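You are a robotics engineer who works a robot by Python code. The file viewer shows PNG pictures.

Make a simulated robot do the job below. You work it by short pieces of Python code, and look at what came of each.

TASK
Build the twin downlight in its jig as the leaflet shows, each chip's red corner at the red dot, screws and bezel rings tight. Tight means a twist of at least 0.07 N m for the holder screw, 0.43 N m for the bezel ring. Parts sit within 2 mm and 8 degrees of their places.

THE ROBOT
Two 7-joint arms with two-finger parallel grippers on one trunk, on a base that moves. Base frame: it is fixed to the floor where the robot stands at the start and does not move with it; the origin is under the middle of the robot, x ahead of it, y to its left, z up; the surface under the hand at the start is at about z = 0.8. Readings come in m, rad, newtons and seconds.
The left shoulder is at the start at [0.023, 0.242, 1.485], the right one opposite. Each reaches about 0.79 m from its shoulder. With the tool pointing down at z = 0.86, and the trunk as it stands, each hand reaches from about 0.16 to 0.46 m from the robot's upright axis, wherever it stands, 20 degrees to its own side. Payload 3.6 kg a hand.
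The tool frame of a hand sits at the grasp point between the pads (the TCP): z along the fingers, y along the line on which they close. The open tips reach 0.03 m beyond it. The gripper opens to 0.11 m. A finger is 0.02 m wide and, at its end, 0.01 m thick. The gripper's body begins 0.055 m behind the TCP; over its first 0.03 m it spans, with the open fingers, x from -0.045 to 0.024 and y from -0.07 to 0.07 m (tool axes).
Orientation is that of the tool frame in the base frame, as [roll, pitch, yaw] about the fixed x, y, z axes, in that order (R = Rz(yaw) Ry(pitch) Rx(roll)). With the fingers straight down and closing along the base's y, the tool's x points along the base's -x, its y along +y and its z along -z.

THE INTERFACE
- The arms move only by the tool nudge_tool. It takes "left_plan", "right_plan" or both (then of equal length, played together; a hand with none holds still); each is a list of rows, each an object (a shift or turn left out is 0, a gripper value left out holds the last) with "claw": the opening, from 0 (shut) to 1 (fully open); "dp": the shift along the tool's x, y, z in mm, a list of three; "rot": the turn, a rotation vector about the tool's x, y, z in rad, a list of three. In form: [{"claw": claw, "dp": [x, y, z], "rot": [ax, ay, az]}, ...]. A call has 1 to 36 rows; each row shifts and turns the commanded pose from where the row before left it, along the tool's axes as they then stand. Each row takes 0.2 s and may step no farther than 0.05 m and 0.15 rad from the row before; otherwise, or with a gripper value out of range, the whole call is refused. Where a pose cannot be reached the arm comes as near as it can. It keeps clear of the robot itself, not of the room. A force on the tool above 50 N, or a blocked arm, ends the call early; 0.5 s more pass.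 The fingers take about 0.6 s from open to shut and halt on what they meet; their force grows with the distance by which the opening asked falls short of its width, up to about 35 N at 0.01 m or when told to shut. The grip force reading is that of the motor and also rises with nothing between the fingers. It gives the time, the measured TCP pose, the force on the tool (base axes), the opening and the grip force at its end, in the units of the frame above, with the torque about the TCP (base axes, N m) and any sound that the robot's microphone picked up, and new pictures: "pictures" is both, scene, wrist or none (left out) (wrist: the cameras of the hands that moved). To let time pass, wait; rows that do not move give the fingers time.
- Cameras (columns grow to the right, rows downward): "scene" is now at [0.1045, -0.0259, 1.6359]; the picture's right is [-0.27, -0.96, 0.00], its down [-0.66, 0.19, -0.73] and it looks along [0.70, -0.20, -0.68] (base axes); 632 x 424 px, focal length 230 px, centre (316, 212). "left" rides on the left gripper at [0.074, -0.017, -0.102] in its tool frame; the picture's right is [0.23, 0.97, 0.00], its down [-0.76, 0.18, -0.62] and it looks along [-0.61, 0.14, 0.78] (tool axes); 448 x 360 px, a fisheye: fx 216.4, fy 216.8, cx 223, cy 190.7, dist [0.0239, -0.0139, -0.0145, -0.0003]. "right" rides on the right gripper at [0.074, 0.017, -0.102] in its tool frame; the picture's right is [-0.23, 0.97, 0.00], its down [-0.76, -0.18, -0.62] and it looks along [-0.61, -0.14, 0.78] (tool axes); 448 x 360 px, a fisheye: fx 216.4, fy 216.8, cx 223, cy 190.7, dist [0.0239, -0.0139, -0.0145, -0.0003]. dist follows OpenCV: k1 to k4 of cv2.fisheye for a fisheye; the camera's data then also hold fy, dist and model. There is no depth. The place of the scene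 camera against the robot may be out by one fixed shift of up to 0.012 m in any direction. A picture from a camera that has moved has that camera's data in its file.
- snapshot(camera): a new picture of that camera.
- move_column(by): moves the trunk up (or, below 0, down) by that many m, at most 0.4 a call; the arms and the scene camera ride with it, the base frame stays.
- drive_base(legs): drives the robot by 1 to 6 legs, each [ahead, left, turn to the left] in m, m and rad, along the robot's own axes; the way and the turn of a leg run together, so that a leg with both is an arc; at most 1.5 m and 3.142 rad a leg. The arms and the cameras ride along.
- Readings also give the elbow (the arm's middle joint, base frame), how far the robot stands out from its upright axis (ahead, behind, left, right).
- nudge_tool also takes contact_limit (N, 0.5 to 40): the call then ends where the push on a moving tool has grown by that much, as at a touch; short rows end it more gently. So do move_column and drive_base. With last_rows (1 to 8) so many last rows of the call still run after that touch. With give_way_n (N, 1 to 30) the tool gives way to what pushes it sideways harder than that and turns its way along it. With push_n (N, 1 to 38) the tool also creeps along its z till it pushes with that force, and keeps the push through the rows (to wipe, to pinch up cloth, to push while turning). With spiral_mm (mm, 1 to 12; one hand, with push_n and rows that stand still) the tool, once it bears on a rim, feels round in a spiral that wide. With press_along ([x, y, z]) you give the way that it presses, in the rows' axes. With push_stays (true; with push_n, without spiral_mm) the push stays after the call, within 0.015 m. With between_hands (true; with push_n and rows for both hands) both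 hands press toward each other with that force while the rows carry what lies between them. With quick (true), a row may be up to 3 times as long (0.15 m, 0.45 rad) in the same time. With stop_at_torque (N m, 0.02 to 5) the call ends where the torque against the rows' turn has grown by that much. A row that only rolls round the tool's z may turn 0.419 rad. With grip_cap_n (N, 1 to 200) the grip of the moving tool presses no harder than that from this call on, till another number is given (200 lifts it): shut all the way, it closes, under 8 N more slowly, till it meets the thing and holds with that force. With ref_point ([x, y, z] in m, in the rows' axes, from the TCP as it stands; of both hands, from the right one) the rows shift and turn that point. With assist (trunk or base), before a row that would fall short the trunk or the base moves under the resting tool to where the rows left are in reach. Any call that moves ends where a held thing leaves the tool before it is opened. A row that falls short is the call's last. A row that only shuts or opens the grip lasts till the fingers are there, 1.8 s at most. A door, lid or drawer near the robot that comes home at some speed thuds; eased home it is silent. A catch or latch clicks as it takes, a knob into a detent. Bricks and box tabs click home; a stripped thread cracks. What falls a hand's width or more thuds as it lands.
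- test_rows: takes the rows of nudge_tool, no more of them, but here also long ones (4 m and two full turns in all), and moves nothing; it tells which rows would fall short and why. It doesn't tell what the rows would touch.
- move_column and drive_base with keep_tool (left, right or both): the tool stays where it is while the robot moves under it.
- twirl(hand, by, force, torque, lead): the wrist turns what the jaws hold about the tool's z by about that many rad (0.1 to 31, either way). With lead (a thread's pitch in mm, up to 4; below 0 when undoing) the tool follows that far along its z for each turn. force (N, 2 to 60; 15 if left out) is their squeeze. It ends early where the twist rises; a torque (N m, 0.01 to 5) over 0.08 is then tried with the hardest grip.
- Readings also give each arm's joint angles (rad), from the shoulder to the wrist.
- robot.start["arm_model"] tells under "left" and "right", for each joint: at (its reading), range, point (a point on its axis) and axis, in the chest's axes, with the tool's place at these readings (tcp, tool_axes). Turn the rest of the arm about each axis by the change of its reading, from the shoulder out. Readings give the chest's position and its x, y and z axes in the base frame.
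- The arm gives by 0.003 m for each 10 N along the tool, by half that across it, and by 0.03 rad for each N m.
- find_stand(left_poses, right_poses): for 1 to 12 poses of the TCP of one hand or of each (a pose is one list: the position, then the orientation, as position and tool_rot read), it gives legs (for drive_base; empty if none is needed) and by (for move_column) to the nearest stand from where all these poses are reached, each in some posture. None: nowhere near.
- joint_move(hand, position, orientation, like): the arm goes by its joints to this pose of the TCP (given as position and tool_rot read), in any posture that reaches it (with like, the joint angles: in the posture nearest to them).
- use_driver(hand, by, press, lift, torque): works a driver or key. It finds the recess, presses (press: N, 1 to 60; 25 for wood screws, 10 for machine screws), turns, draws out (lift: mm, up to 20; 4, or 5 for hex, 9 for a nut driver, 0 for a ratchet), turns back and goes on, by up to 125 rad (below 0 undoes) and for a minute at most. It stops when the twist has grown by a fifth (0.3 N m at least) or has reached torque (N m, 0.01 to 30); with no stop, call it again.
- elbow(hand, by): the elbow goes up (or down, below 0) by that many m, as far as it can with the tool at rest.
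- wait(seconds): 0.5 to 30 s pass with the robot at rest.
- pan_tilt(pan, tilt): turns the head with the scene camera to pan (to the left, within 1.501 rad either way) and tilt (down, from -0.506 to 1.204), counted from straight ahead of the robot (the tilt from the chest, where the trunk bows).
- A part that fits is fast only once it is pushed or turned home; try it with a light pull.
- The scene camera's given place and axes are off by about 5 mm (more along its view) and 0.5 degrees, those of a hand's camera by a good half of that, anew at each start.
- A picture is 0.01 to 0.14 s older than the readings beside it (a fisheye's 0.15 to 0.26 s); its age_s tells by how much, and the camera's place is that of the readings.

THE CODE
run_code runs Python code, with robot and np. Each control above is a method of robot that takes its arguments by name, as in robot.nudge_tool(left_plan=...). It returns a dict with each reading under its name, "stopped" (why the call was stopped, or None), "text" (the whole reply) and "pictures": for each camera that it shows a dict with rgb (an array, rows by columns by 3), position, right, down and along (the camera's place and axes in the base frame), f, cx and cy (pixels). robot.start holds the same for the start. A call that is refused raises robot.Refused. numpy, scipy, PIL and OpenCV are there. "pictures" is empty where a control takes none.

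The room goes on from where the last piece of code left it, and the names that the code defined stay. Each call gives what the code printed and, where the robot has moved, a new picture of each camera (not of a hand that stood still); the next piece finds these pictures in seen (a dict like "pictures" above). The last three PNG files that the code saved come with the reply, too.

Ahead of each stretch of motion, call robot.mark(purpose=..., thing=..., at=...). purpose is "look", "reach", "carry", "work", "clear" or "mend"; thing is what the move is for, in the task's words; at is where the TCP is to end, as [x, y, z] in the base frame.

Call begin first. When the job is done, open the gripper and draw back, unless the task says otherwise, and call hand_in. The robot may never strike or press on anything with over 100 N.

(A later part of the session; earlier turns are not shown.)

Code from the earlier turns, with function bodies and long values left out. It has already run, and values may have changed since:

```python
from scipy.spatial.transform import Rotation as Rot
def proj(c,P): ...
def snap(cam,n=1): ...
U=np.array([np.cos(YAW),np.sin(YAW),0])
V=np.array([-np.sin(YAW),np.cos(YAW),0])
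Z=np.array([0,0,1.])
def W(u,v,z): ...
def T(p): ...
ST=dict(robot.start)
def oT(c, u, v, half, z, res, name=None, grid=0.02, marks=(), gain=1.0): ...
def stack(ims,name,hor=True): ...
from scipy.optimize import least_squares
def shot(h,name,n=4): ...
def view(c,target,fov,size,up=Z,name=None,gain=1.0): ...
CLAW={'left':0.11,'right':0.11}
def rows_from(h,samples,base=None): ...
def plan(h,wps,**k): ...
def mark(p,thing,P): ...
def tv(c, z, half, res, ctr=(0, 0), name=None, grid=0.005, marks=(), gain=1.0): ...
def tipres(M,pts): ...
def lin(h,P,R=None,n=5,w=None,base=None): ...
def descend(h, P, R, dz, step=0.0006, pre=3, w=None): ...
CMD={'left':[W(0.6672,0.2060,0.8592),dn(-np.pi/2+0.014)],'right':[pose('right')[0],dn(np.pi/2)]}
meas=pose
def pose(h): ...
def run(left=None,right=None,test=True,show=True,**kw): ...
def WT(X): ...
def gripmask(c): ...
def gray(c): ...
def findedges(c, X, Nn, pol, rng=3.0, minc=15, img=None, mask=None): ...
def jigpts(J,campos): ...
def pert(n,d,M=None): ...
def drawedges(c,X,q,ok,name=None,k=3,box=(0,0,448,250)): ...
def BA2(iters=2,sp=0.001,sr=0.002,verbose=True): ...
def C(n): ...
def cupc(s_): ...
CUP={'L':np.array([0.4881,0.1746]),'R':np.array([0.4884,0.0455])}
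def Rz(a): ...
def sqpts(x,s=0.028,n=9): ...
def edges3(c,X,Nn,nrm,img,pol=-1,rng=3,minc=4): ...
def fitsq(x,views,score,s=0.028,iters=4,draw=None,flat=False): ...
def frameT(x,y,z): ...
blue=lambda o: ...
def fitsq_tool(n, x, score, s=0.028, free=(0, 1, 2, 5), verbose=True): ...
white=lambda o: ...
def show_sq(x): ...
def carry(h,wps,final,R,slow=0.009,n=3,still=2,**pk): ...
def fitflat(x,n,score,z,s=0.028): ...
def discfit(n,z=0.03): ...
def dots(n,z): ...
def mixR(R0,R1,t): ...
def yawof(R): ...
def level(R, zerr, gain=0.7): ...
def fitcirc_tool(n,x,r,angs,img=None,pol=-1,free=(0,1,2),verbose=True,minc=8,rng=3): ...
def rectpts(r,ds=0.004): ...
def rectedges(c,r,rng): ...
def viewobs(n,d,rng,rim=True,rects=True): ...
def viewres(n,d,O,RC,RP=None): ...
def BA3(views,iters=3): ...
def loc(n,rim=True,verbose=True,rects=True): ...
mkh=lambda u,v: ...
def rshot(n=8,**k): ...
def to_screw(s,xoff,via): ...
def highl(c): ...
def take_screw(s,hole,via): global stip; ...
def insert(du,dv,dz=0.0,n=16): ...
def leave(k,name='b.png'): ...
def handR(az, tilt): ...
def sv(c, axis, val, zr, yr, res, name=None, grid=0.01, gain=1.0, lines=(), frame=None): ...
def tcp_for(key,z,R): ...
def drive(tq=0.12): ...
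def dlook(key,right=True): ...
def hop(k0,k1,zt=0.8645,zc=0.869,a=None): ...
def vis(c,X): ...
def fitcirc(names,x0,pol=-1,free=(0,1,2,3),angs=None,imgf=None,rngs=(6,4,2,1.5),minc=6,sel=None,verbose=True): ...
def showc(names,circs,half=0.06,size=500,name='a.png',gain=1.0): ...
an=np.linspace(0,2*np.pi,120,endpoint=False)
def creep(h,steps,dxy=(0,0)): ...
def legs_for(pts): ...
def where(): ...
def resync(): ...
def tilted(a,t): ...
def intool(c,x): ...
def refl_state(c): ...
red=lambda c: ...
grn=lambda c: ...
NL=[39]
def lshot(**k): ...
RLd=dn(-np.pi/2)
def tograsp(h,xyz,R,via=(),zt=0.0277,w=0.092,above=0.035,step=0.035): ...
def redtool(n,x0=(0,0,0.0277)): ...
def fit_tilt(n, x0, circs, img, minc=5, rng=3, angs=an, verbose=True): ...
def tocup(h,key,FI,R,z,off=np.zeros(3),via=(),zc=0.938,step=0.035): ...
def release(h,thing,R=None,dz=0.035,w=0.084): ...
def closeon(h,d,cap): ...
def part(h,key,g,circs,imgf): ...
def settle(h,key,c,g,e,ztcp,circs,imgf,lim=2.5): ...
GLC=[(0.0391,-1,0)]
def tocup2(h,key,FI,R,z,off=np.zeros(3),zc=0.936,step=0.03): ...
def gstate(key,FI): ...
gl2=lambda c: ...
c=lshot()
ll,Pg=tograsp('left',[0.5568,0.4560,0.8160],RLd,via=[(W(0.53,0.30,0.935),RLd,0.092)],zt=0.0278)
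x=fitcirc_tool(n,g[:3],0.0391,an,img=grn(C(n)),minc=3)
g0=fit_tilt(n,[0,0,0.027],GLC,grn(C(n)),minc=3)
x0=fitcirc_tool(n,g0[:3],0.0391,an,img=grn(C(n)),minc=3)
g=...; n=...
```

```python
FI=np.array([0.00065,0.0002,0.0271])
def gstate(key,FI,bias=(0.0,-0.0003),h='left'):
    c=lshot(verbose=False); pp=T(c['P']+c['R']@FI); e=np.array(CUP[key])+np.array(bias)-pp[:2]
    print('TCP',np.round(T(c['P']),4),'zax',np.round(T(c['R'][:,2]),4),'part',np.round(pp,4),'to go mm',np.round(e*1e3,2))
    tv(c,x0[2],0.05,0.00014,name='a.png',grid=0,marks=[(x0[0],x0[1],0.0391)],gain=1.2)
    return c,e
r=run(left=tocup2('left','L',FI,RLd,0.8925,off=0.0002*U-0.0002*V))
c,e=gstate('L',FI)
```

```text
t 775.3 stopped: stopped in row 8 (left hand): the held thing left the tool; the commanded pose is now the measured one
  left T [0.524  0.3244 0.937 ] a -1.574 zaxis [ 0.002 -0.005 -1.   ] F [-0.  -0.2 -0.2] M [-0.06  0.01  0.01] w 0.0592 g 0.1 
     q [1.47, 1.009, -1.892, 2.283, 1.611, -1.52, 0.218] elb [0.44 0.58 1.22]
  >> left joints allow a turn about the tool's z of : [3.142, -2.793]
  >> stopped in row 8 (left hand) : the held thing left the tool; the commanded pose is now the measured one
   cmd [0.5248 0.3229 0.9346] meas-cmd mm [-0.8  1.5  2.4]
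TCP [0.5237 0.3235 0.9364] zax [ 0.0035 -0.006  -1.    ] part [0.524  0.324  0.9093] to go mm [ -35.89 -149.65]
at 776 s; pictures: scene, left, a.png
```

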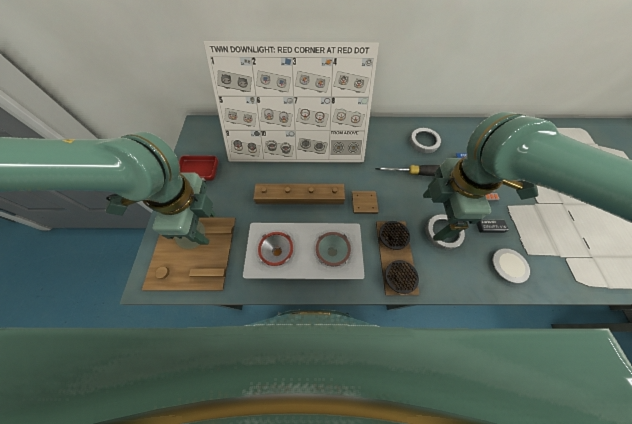

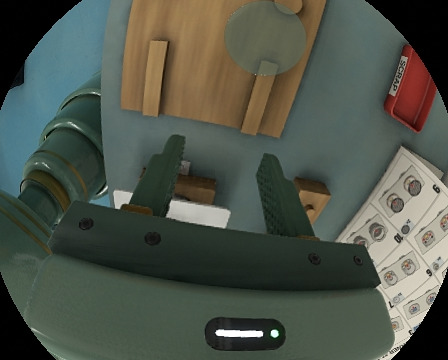

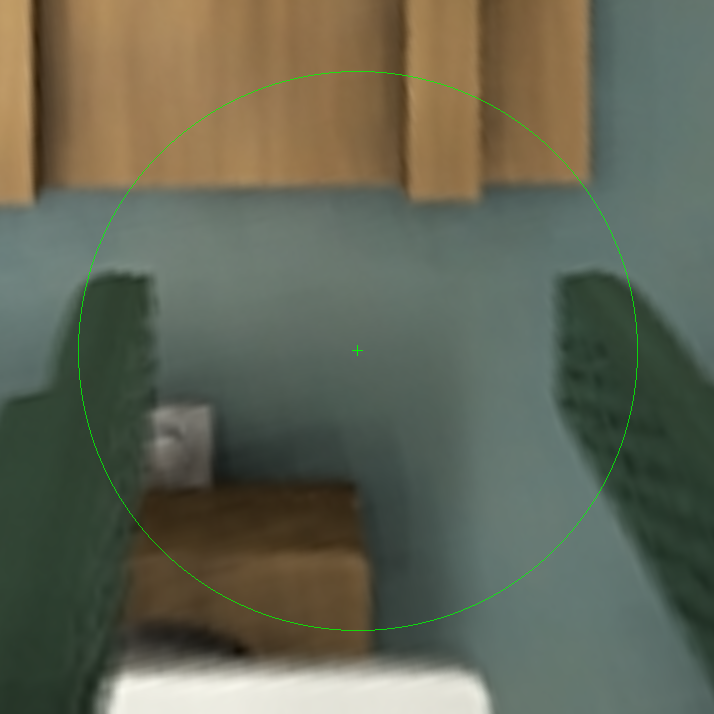

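```python
print({k:v for k,v in r.items() if k not in robot.start})
print(c['name']); cs=snap('scene',12)
a=oT(c,0.55,0.41,0.075,0.815,0.0002,grid=0.01,gain=1.3)
b,_=view(cs,W(0.55,0.41,0.815),0.3,(750,750),gain=1.3)
stack([a,b],'a.png')
```

```text
{"left joints allow a turn about the tool's z of": [3.142, -2.793], 'stopped in row 8 (left hand)': 'the held thing left the tool; the commanded pose is now the measured one'}
L69
at 778 s; pictures: a.png
```

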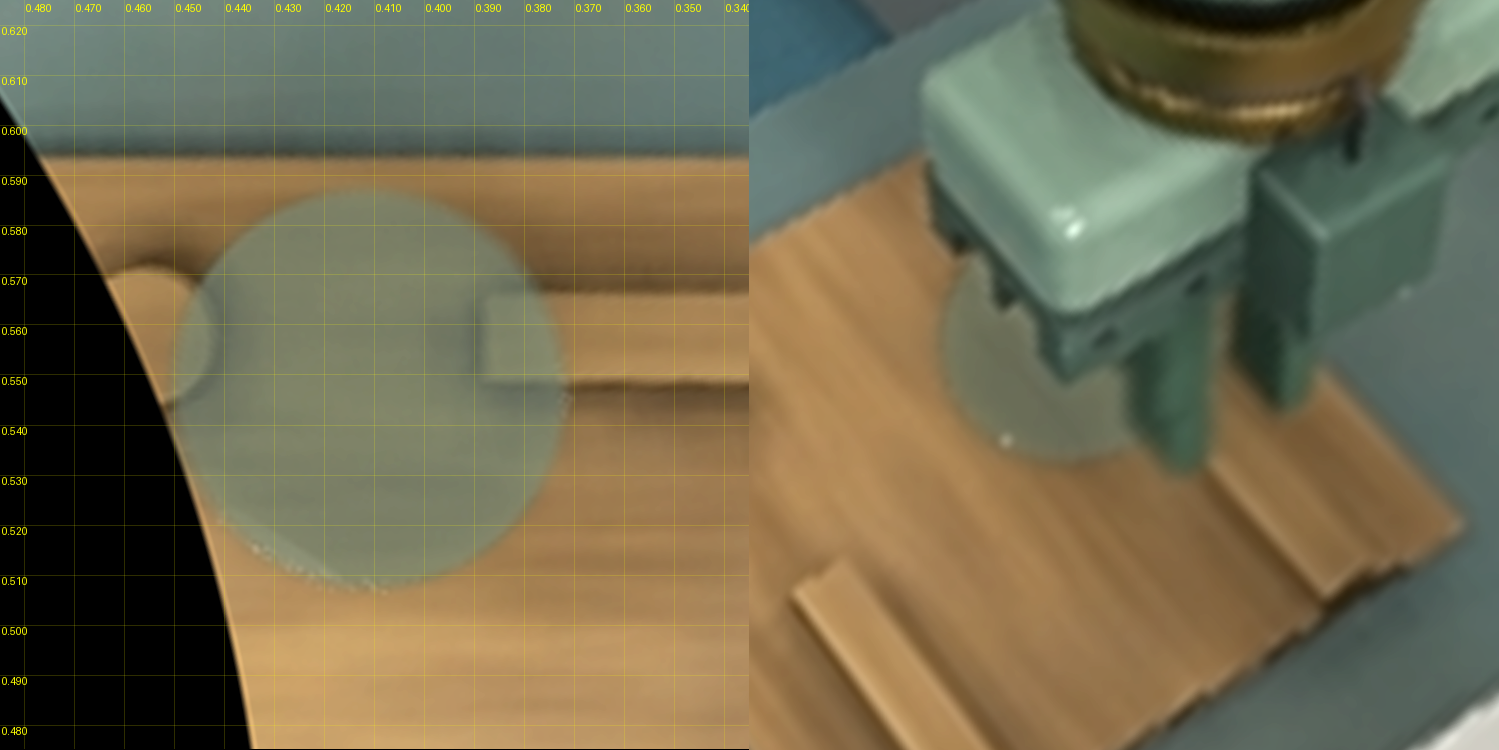

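```python
c=lshot(); n=c['name']; cs=snap('scene',12)
def fitdisc(cs_,x0,r,imgf,pol=-1,minc=3,rngs=(5,3,2,1.5),free=(0,1,2,3,4),verbose=True):
    # bench frame: centre and tilts (about u, about v)
    x=np.array(list(x0)+[0]*(5-len(x0)),float); free=list(free); e0=np.stack([np.cos(an),np.sin(an),0*an],1)
    def geo(x):
        Rt=Rot.from_rotvec([x[3],x[4],0]).as_matrix(); e=e0@Rt.T; return x[:3]+r*e,e,Rt[:,2]
    ims=[imgf(c) for c in cs_]
    for rg in rngs:
        O=[]
        for c,im in zip(cs_,ims):
            X,e,nz=geo(x); q,nn,ok=edges3(c,X,e,nz,im,pol=pol,rng=rg,minc=minc); O.append((q,nn,ok&vis(c,X)))
        def f(y):
            x2=x.copy(); x2[free]=y
            return np.concatenate([((proj(c,WT(geo(x2)[0]))-q)*nn).sum(1)[ok] for c,(q,nn,ok) in zip(cs_,O)])
        s_=least_squares(f,x[free],loss='soft_l1',f_scale=0.3,x_scale=np.array([1e-3]*3+[2e-2]*2)[free]); x[free]=s_.x
    if verbose: print(np.round(x,4),'n',[int(o[2].sum()) for o in O],'res %.2f'%(1.5*np.median(abs(s_.fun))))
    return x
for t in(0,-0.2,0.2): xg=fitdisc([c],[0.547,0.4115,0.816,0,t],0.0391,grn)
xg=fitdisc([c],[0.547,0.4115,0.816,0,0],0.0391,grn,free=(0,1,2))
a=oT(c,0.55,0.41,0.06,0.816,0.00015,grid=0.01,gain=1.3,marks=[(xg[0],xg[1],0.0391)])
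b,_=view(cs,W(0.55,0.41,0.815),0.25,(800,800),gain=1.3)
stack([a,b],'a.png')
```

```text
L70 true TCP [0.5237 0.3234 0.9364] +- [0.84 0.72 0.78] corr [-0.3 -0.9 -0.6 -1.  -2.4 -4.5] zaxis [ 0.004 -0.006 -1.   ] a -1.5781 {'jig': 7, 'block': 0, 'rack': 15, 'lboard': 0} res 0.16
[ 0.5463  0.4104  0.8166  0.1376 -0.0949] n [103] res 0.09
[ 0.5452  0.4114  0.8165 -0.0072 -0.2503] n [104] res 0.07
[ 0.5463  0.4104  0.8166  0.1369 -0.0952] n [103] res 0.08
[0.5465 0.4114 0.8186 0.     0.    ] n [102] res 0.33
at 779 s; pictures: a.png
```

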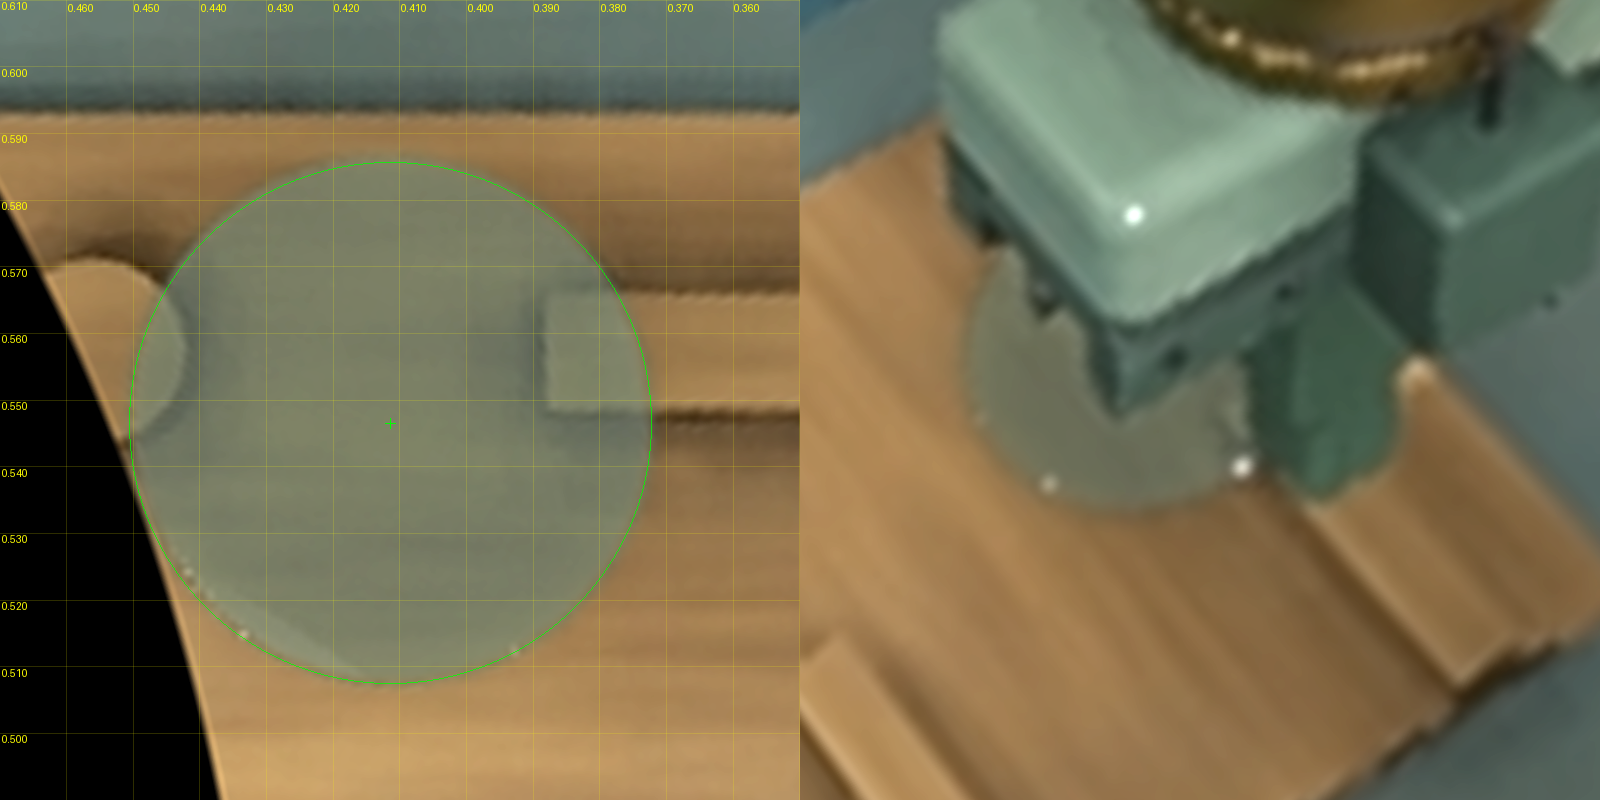

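```python
CMD['left']=[c['P'].copy(),meas('left')[1]]; CLAW['left']=0.04
Pg=W(0.5575,0.4114,0.8395)
mark('mend','glass 2',Pg)
rows=plan('left',[(W(0.553,0.40,0.89),RLd,0.109),(Pg+Z*0.02,RLd,0.109)],step=0.025); b=(Pg+Z*0.02,RLd)
rows+=rows_from('left',lin('left',Pg,RLd,3,0.109,base=b),base=b)+[{},{}]
r=run(left=rows)
n='L%d'%NL[0]; NL[0]+=1; shot('left',n,8); c=C(n)
xg=fitdisc([c],[0.5452,0.4114,0.8165,0,-0.25],0.0391,grn)
print('in tool',np.round(intool(c,xg)*1e3,1))
```

```text
t 781.5 stopped: None
  left T [0.5578 0.4097 0.8396] a -1.575 zaxis [-0.001  0.001 -1.   ] F [-1.1  0.5 -0.1] M [0.01 0.06 0.02] w 0.1091 g 0.0 
     q [1.255, 1.082, -1.885, 1.918, 1.443, -1.211, -0.243] elb [0.41 0.6  1.19]
  >> left_mean force : [-0.07, -0.34, -0.38]
  >> right_mean force : [-0.18, -0.24, 0.27]
  >> left joints allow a turn about the tool's z of : [2.793, -3.142]
   cmd [0.5575 0.4114 0.8395] meas-cmd mm [ 0.3 -1.7  0.1]
[ 0.5447  0.4112  0.8172 -0.0127 -0.2363] n [120] res 0.20
in tool [  1.4 -13.1  22.5]
at 781 s; pictures: scene, left
```

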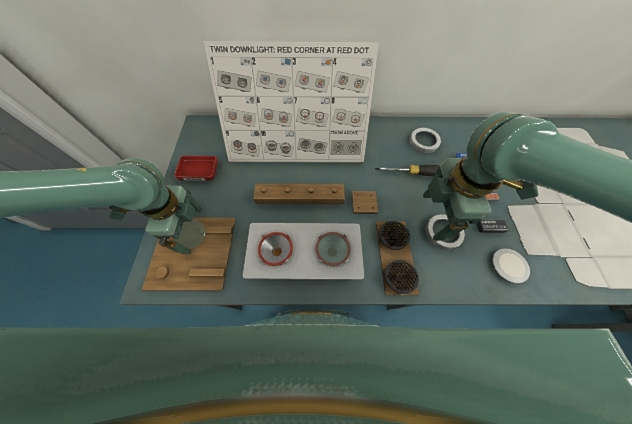

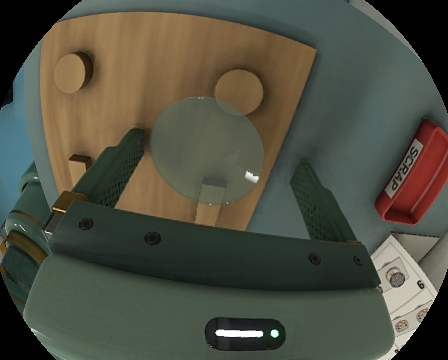

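```python
r=run(left=creep('left',[0.0005]*11,(0,0.001)),contact_limit=2.0)
n='L%d'%NL[0]; NL[0]+=1; shot('left',n,8); c=C(n)
xg=fitdisc([c],xg,0.0391,grn); print('in tool',np.round(intool(c,xg)*1e3,1))
```

```text
t 783.6 stopped: stopped in row 8 (left hand): the force on the tool changed by as much as was asked; the commanded pose now lies on the row's line, as far along as the tool got
  left T [0.5589 0.4102 0.836 ] a -1.574 zaxis [-0.003  0.001 -1.   ] F [1.3 0.7 1.2] M [-0.04  0.1  -0.03] w 0.1091 g 0.1 
     q [1.248, 1.079, -1.885, 1.908, 1.442, -1.204, -0.251] elb [0.41 0.6  1.19]
  >> left joints allow a turn about the tool's z of : [2.793, -3.142]
  >> stopped in row 8 (left hand) : the force on the tool changed by as much as was asked; the commanded pose now lies on the row's line, as far along as the tool got
   cmd [0.5575 0.4124 0.836 ] meas-cmd mm [ 1.4 -2.2  0. ]
[ 0.546   0.4104  0.8167 -0.0124 -0.2361] n [120] res 0.20
in tool [  0.1 -12.8  19.3]
at 784 s; pictures: scene, left
```

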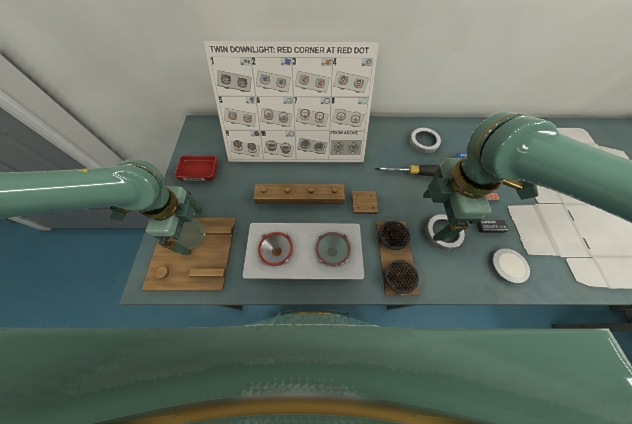

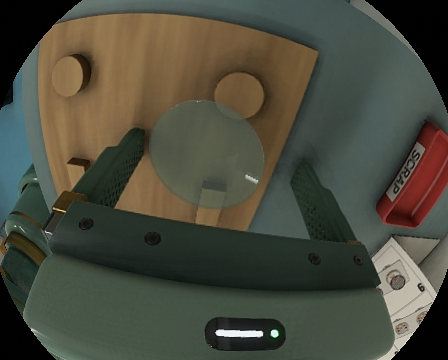

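```python
rows=[{'dp':[0,0,-0.6]},{}]+[{'claw':w/0.11} for w in(0.1055,0.102,0.0985,0.095,0.0915,0.088,0.0845,0.081)]+[{},{'claw':0.088/0.11},{},{}]
r=run(left=rows)
n='L%d'%NL[0]; NL[0]+=1; shot('left',n,8); c=C(n)
for t in(0,-0.15):
    xg=fitdisc([c],[*T(c['P']+c['R']@np.array([0,-0.0015,0.02])),0,t],0.0391,grn); print('in tool',np.round(intool(c,xg)*1e3,1))
```

```text
t 787.4 stopped: None
  left T [0.5607 0.4117 0.8357] a -1.572 zaxis [ 0.002 -0.    -1.   ] F [-0.3  0.6  0.8] M [-0.01  0.01  0.03] w 0.0878 g 0.2 
     q [1.246, 1.082, -1.883, 1.908, 1.44, -1.203, -0.255] elb [0.41 0.6  1.19]
  >> left_mean force : [-0.06, -0.09, 0.14]
  >> right_mean force : [-0.14, -0.05, -0.06]
  >> left joints allow a turn about the tool's z of : [2.793, -3.142]
   cmd [0.5575 0.4124 0.8366] meas-cmd mm [ 3.2 -0.7 -0.9]
[ 0.5586  0.4113  0.8163 -0.0279  0.0016] n [99] res 0.17
in tool [-0.4 -2.  19.4]
[ 0.5586  0.4113  0.8163 -0.0275  0.0015] n [99] res 0.16
in tool [-0.4 -2.1 19.4]
at 787 s; pictures: scene, left
```

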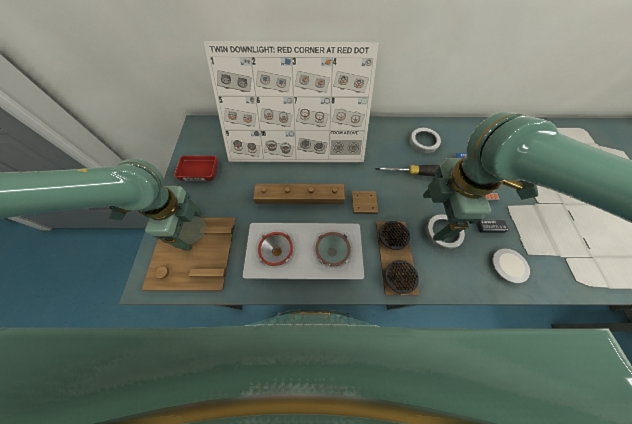

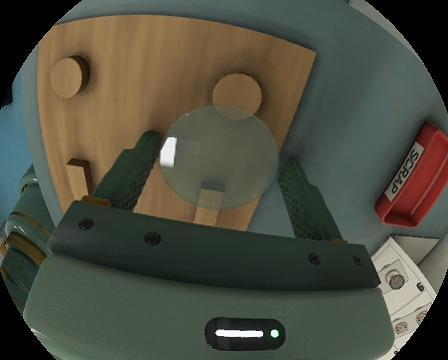

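```python
P,R=pose('left'); P1=P+R@np.array([-0.0002,-0.0014,-0.006])
mark('mend','glass 2',P1)
r=run(left=rows_from('left',lin('left',P1,R,3))+[{},{}],show=False)
n='L%d'%NL[0]; NL[0]+=1; shot('left',n,8)
g=fit_tilt(n,[0,0,0.0255],GLC,grn(C(n)),minc=3,rng=5)
if 0.0235<g[2]<0.0265:
    r=run(left=[{'claw':0.083/0.11},{'claw':0.0},{},{},{}],grip_cap_n=15)
    n='L%d'%NL[0]; NL[0]+=1; shot('left',n,8)
    g0=fit_tilt(n,[0,0,g[2]],GLC,grn(C(n)),minc=3); x0=fitcirc_tool(n,g0[:3],0.0391,an,img=grn(C(n)),minc=3)
    if 0.075<ST['left_gripper_width']<0.079:
        mark('carry','glass 2',W(*CUP['L'],0.9095)); P,R=pose('left')
        r=run(left=rows_from('left',[(P+Z*0.003,R,None),(P+Z*0.01,R,None),(P+Z*0.02,R,None)])+[{},{}])
        n='L%d'%NL[0]; NL[0]+=1; shot('left',n,8)
        g=fit_tilt(n,g0,GLC,grn(C(n)),minc=3)
    tv(C(n),x0[2],0.05,0.00012,name='a.png',grid=0,marks=[(x0[0],x0[1],0.039)],gain=1.3)
```

```text
L74 in tool mm [-0.86 -0.24 25.84] tilt -0.029 n [115] res 0.15
t 790.3 stopped: None
  left T [0.558  0.4114 0.8421] a -1.572 zaxis [ 0.002 -0.    -1.   ] F [-1.2  0.3  1.4] M [-0.01  0.03 -0.02] w 0.0767 g 12.6 
     q [1.257, 1.096, -1.88, 1.929, 1.449, -1.218, -0.248] elb [0.4  0.6  1.19]
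  >> left_mean force : [-0.27, 0.25, 0.66]
  >> right_mean force : [0.03, 0.23, 0.03]
  >> left joints allow a turn about the tool's z of : [2.793, -3.142]
   cmd [0.5561 0.4122 0.8426] meas-cmd mm [ 1.9 -0.8 -0.5]
L75 in tool mm [-0.65  0.15 25.53] tilt -0.025 n [89] res 0.15
L75 circle in tool mm [-0.23  0.05 24.34 39.1 ] n 89 res 0.26
t 791.6 stopped: None
  left T [0.5559 0.4117 0.8626] a -1.572 zaxis [-0.001  0.    -1.   ] F [-0.7 -0.9 -0.9] M [ 0.02 -0.02 -0.01] w 0.0767 g 12.3 
     q [1.295, 1.129, -1.868, 1.984, 1.492, -1.274, -0.23] elb [0.4  0.61 1.2 ]
  >> left_mean force : [-0.18, -0.13, -0.26]
  >> right_mean force : [0.5, 0.15, 0.04]
  >> left joints allow a turn about the tool's z of : [2.793, -3.142]
   cmd [0.5561 0.4122 0.8626] meas-cmd mm [-0.2 -0.5  0. ]
L76 in tool mm [-0.65  0.18 25.57] tilt -0.025 n [88] res 0.16
at 792 s; pictures: scene, left, a.png
```

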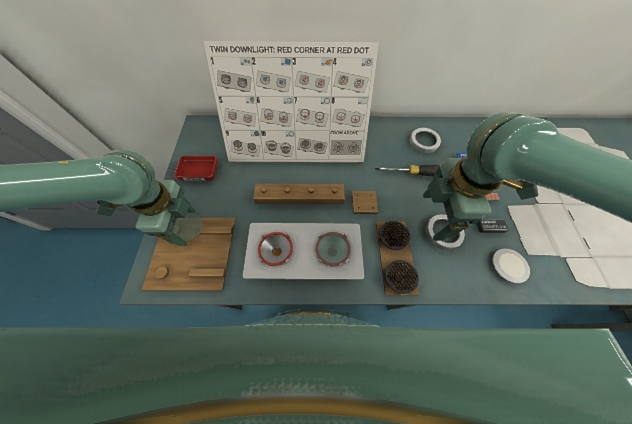

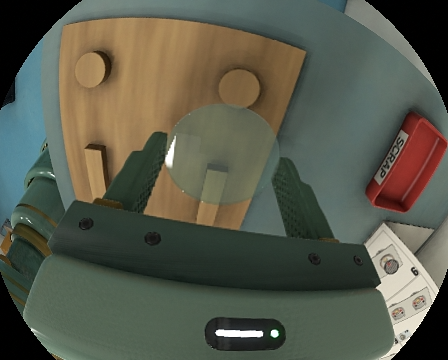

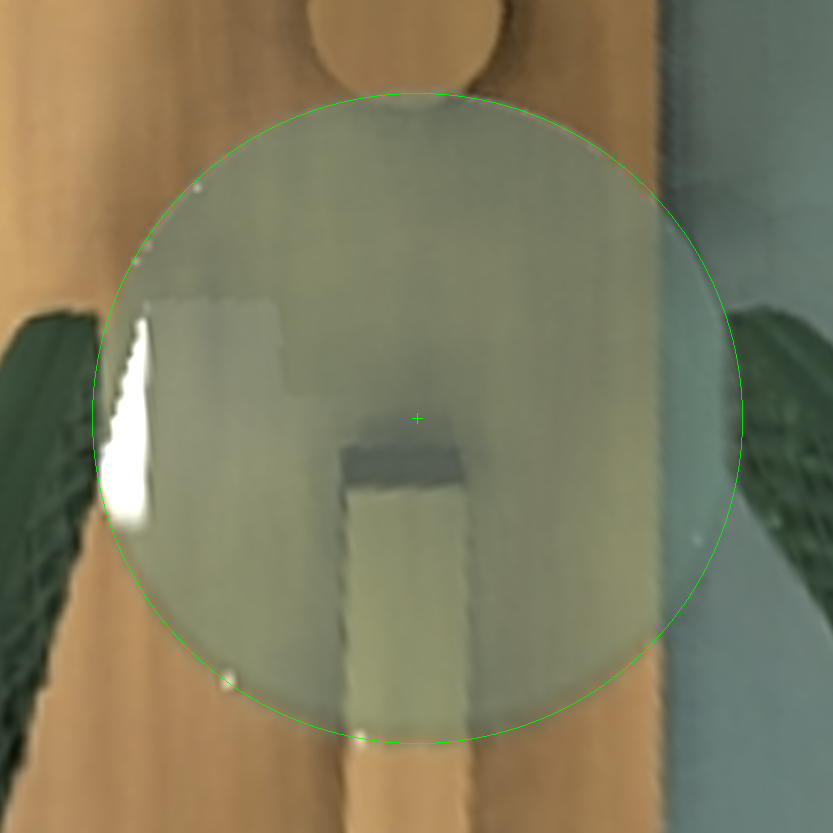

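```python
FI=np.array([-0.00045,0.0002,0.0252])
r=run(left=tocup2('left','L',FI,RLd,0.893,off=0.0002*U-0.0002*V,zc=0.931,step=0.018))
c,e=gstate('L',FI)
```

```text
t 796.3 stopped: None
  left T [0.4895 0.1745 0.918 ] a -1.572 zaxis [ 0.002 -0.    -1.   ] F [ 0.5  0.3 -0.3] M [0.03 0.02 0.  ] w 0.0767 g 12.7 
     q [1.384, 0.478, -1.887, 2.201, 1.6, -1.642, 0.728] elb [0.53 0.45 1.18]
  >> left_mean force : [0.09, 0.2, -0.3]
  >> right_mean force : [0.1, -0.1, -0.11]
  >> left joints allow a turn about the tool's z of : [3.665, -2.269]
   cmd [0.4881 0.1748 0.9182] meas-cmd mm [ 1.4 -0.4 -0.2]
TCP [0.4879 0.1743 0.9174] zax [ 0.0018  0.0012 -1.    ] part [0.4882 0.1739 0.8922] to go mm [-0.07  0.4 ]
at 796 s; pictures: scene, left, a.png
```

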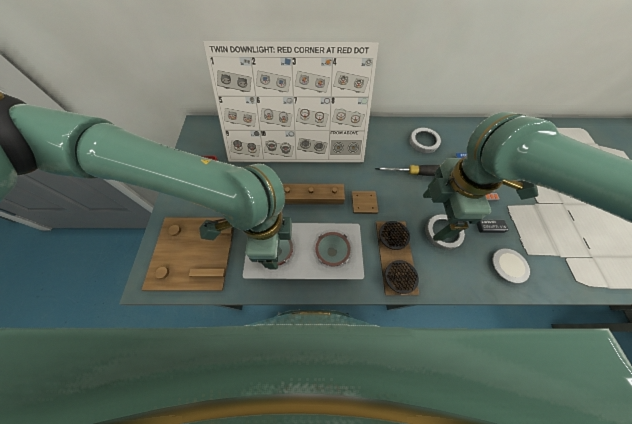

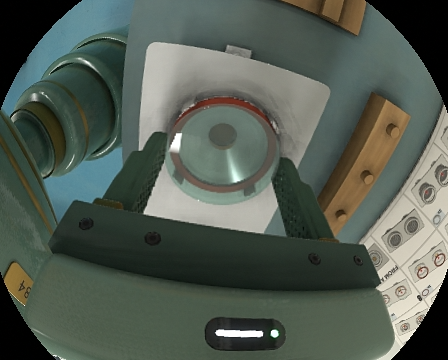

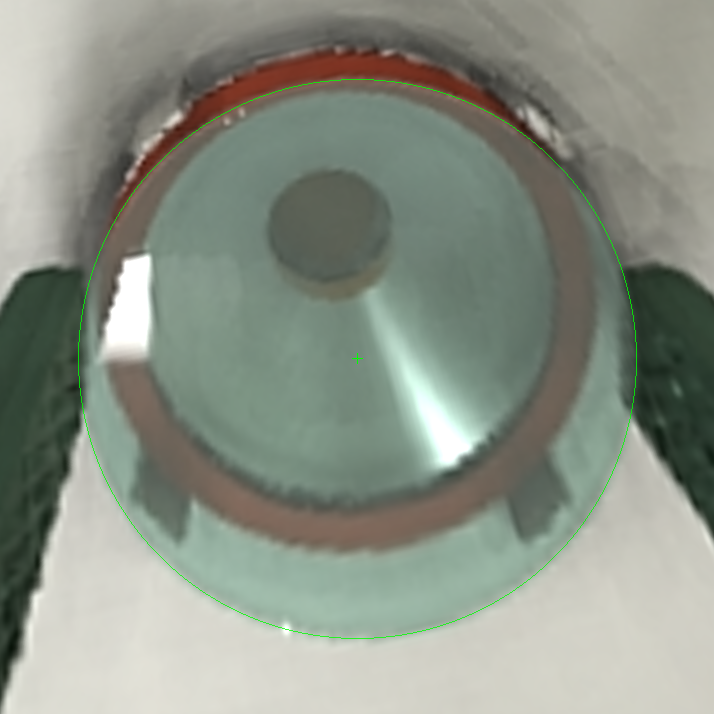

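```python
r=run(left=creep('left',[0.0008]*4+[0.0006]*5+[0.0005]*6,(0.0,0.0002))+[{}],contact_limit=2.5)
c,e=gstate('L',FI)
g=fit_tilt(c['name'],g0,GLC,gl2(c),minc=4,rng=4)
```

```text
t 799.2 stopped: stopped in row 12 (left hand): the force on the tool changed by as much as was asked; the commanded pose now lies on the row's line, as far along as the tool got
  left T [0.4898 0.1742 0.9111] a -1.572 zaxis [-0.001  0.    -1.   ] F [-0.6  0.3  0. ] M [0.03 0.01 0.01] w 0.0767 g 12.6 
     q [1.368, 0.476, -1.892, 2.187, 1.581, -1.635, 0.717] elb [0.53 0.45 1.17]
  >> left joints allow a turn about the tool's z of : [3.665, -2.269]
  >> stopped in row 12 (left hand) : the force on the tool changed by as much as was asked; the commanded pose now lies on the row's line, as far along as the tool got
   cmd [0.4881 0.175  0.9111] meas-cmd mm [ 1.7 -0.9  0. ]
TCP [0.488  0.1747 0.9111] zax [ 0.0018  0.001  -1.    ] part [0.4882 0.1743 0.8859] to go mm [-0.14 -0.02]
L78 in tool mm [-1.04  0.37 26.17] tilt -0.030 n [90] res 0.36
at 799 s; pictures: scene, left, a.png
```

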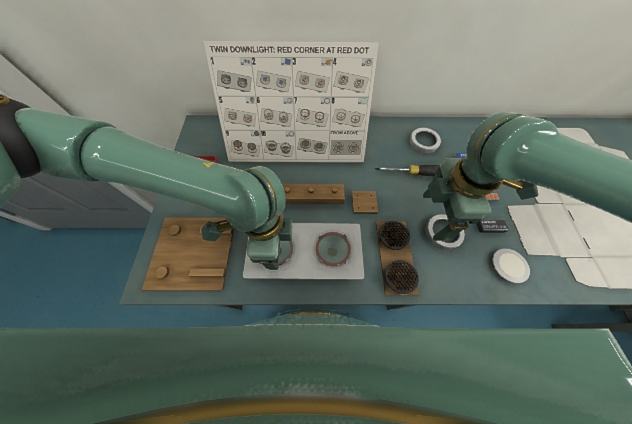

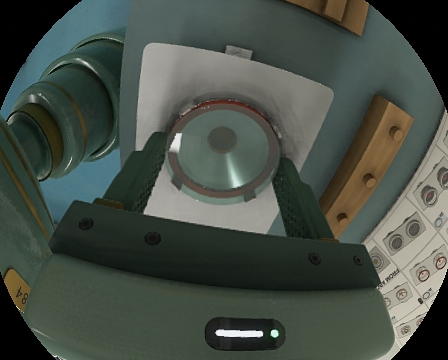

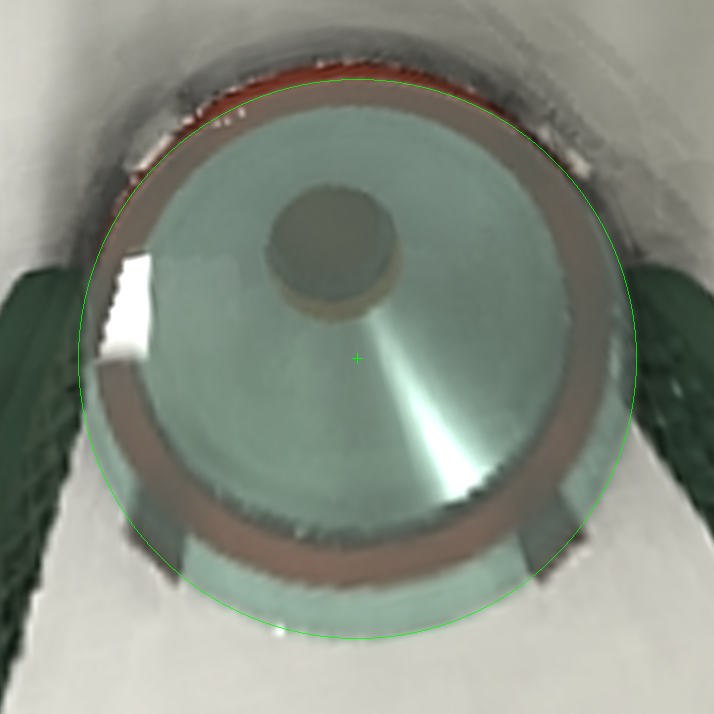

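```python
r=release('left','glass 2')
c=lshot(); n=c['name']
showc(['L57',n],[[*CUP['L'],0.882,0.039]],half=0.055,size=800,gain=1.3)
```

```text
t 800.7 stopped: None
  left T [0.4885 0.1741 0.9455] a -1.572 zaxis [-0.001  0.002 -1.   ] F [-0.3  0.5 -0.9] M [-0.    0.04 -0.01] w 0.09 g 0.0 
     q [1.459, 0.478, -1.866, 2.248, 1.691, -1.665, 0.761] elb [0.53 0.45 1.2 ]
  >> left_mean force : [0.02, 0.58, 0.03]
  >> right_mean force : [-0.2, -0.51, -0.08]
  >> left joints allow a turn about the tool's z of : [3.84, -2.269]
   cmd [0.4881 0.175  0.9461] meas-cmd mm [ 0.4 -1.  -0.6]
L79 true TCP [0.4877 0.1738 0.9462] +- [0.13 0.15 0.2 ] corr [-0.9 -0.3  0.7 -1.  -2.6  3.2] zaxis [ 0.002  0.001 -1.   ] a -1.5684 {'jig': 67, 'block': 0, 'rack': 88, 'lboard': 0} res 0.13
at 801 s; pictures: scene, left, a.png
```

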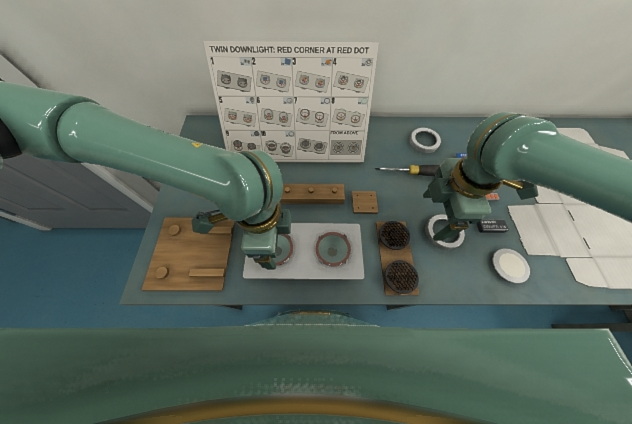

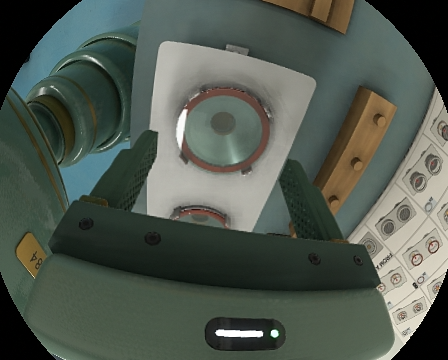

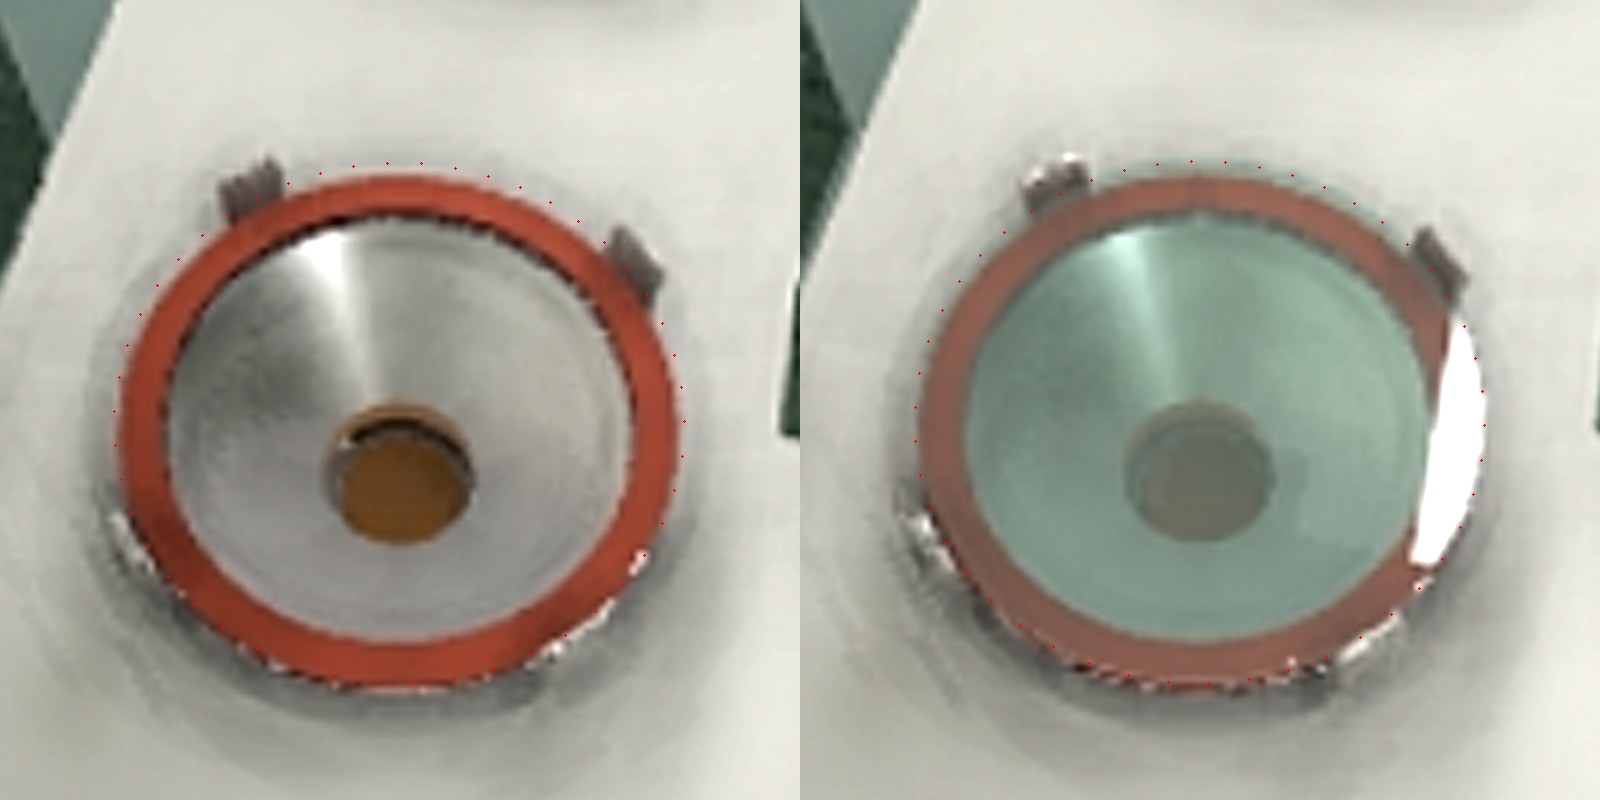

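```python
a=oT(C('R74'),0.495,-0.119,(0.11,0.06),0.82,0.0002,grid=0.01,gain=2.0)
b=oT(C('Ld9'),0.495,-0.119,(0.11,0.06),0.82,0.0002,grid=0.01,gain=2.0)
d=oT(C('R73'),0.495,-0.119,(0.11,0.06),0.82,0.0002,grid=0.01,gain=2.0)
stack([a,b,d],'a.png')
I,_=view(C('Lh5'),W(0.80,0.13,0.86),1.2,(1500,900),name='b.png',gain=1.2)
I,_=view(C('Rh4'),W(0.80,0.05,0.86),0.9,(1500,900),name='c.png',gain=1.2)
```

```text
at 801 s; pictures: a.png, b.png, c.png
```

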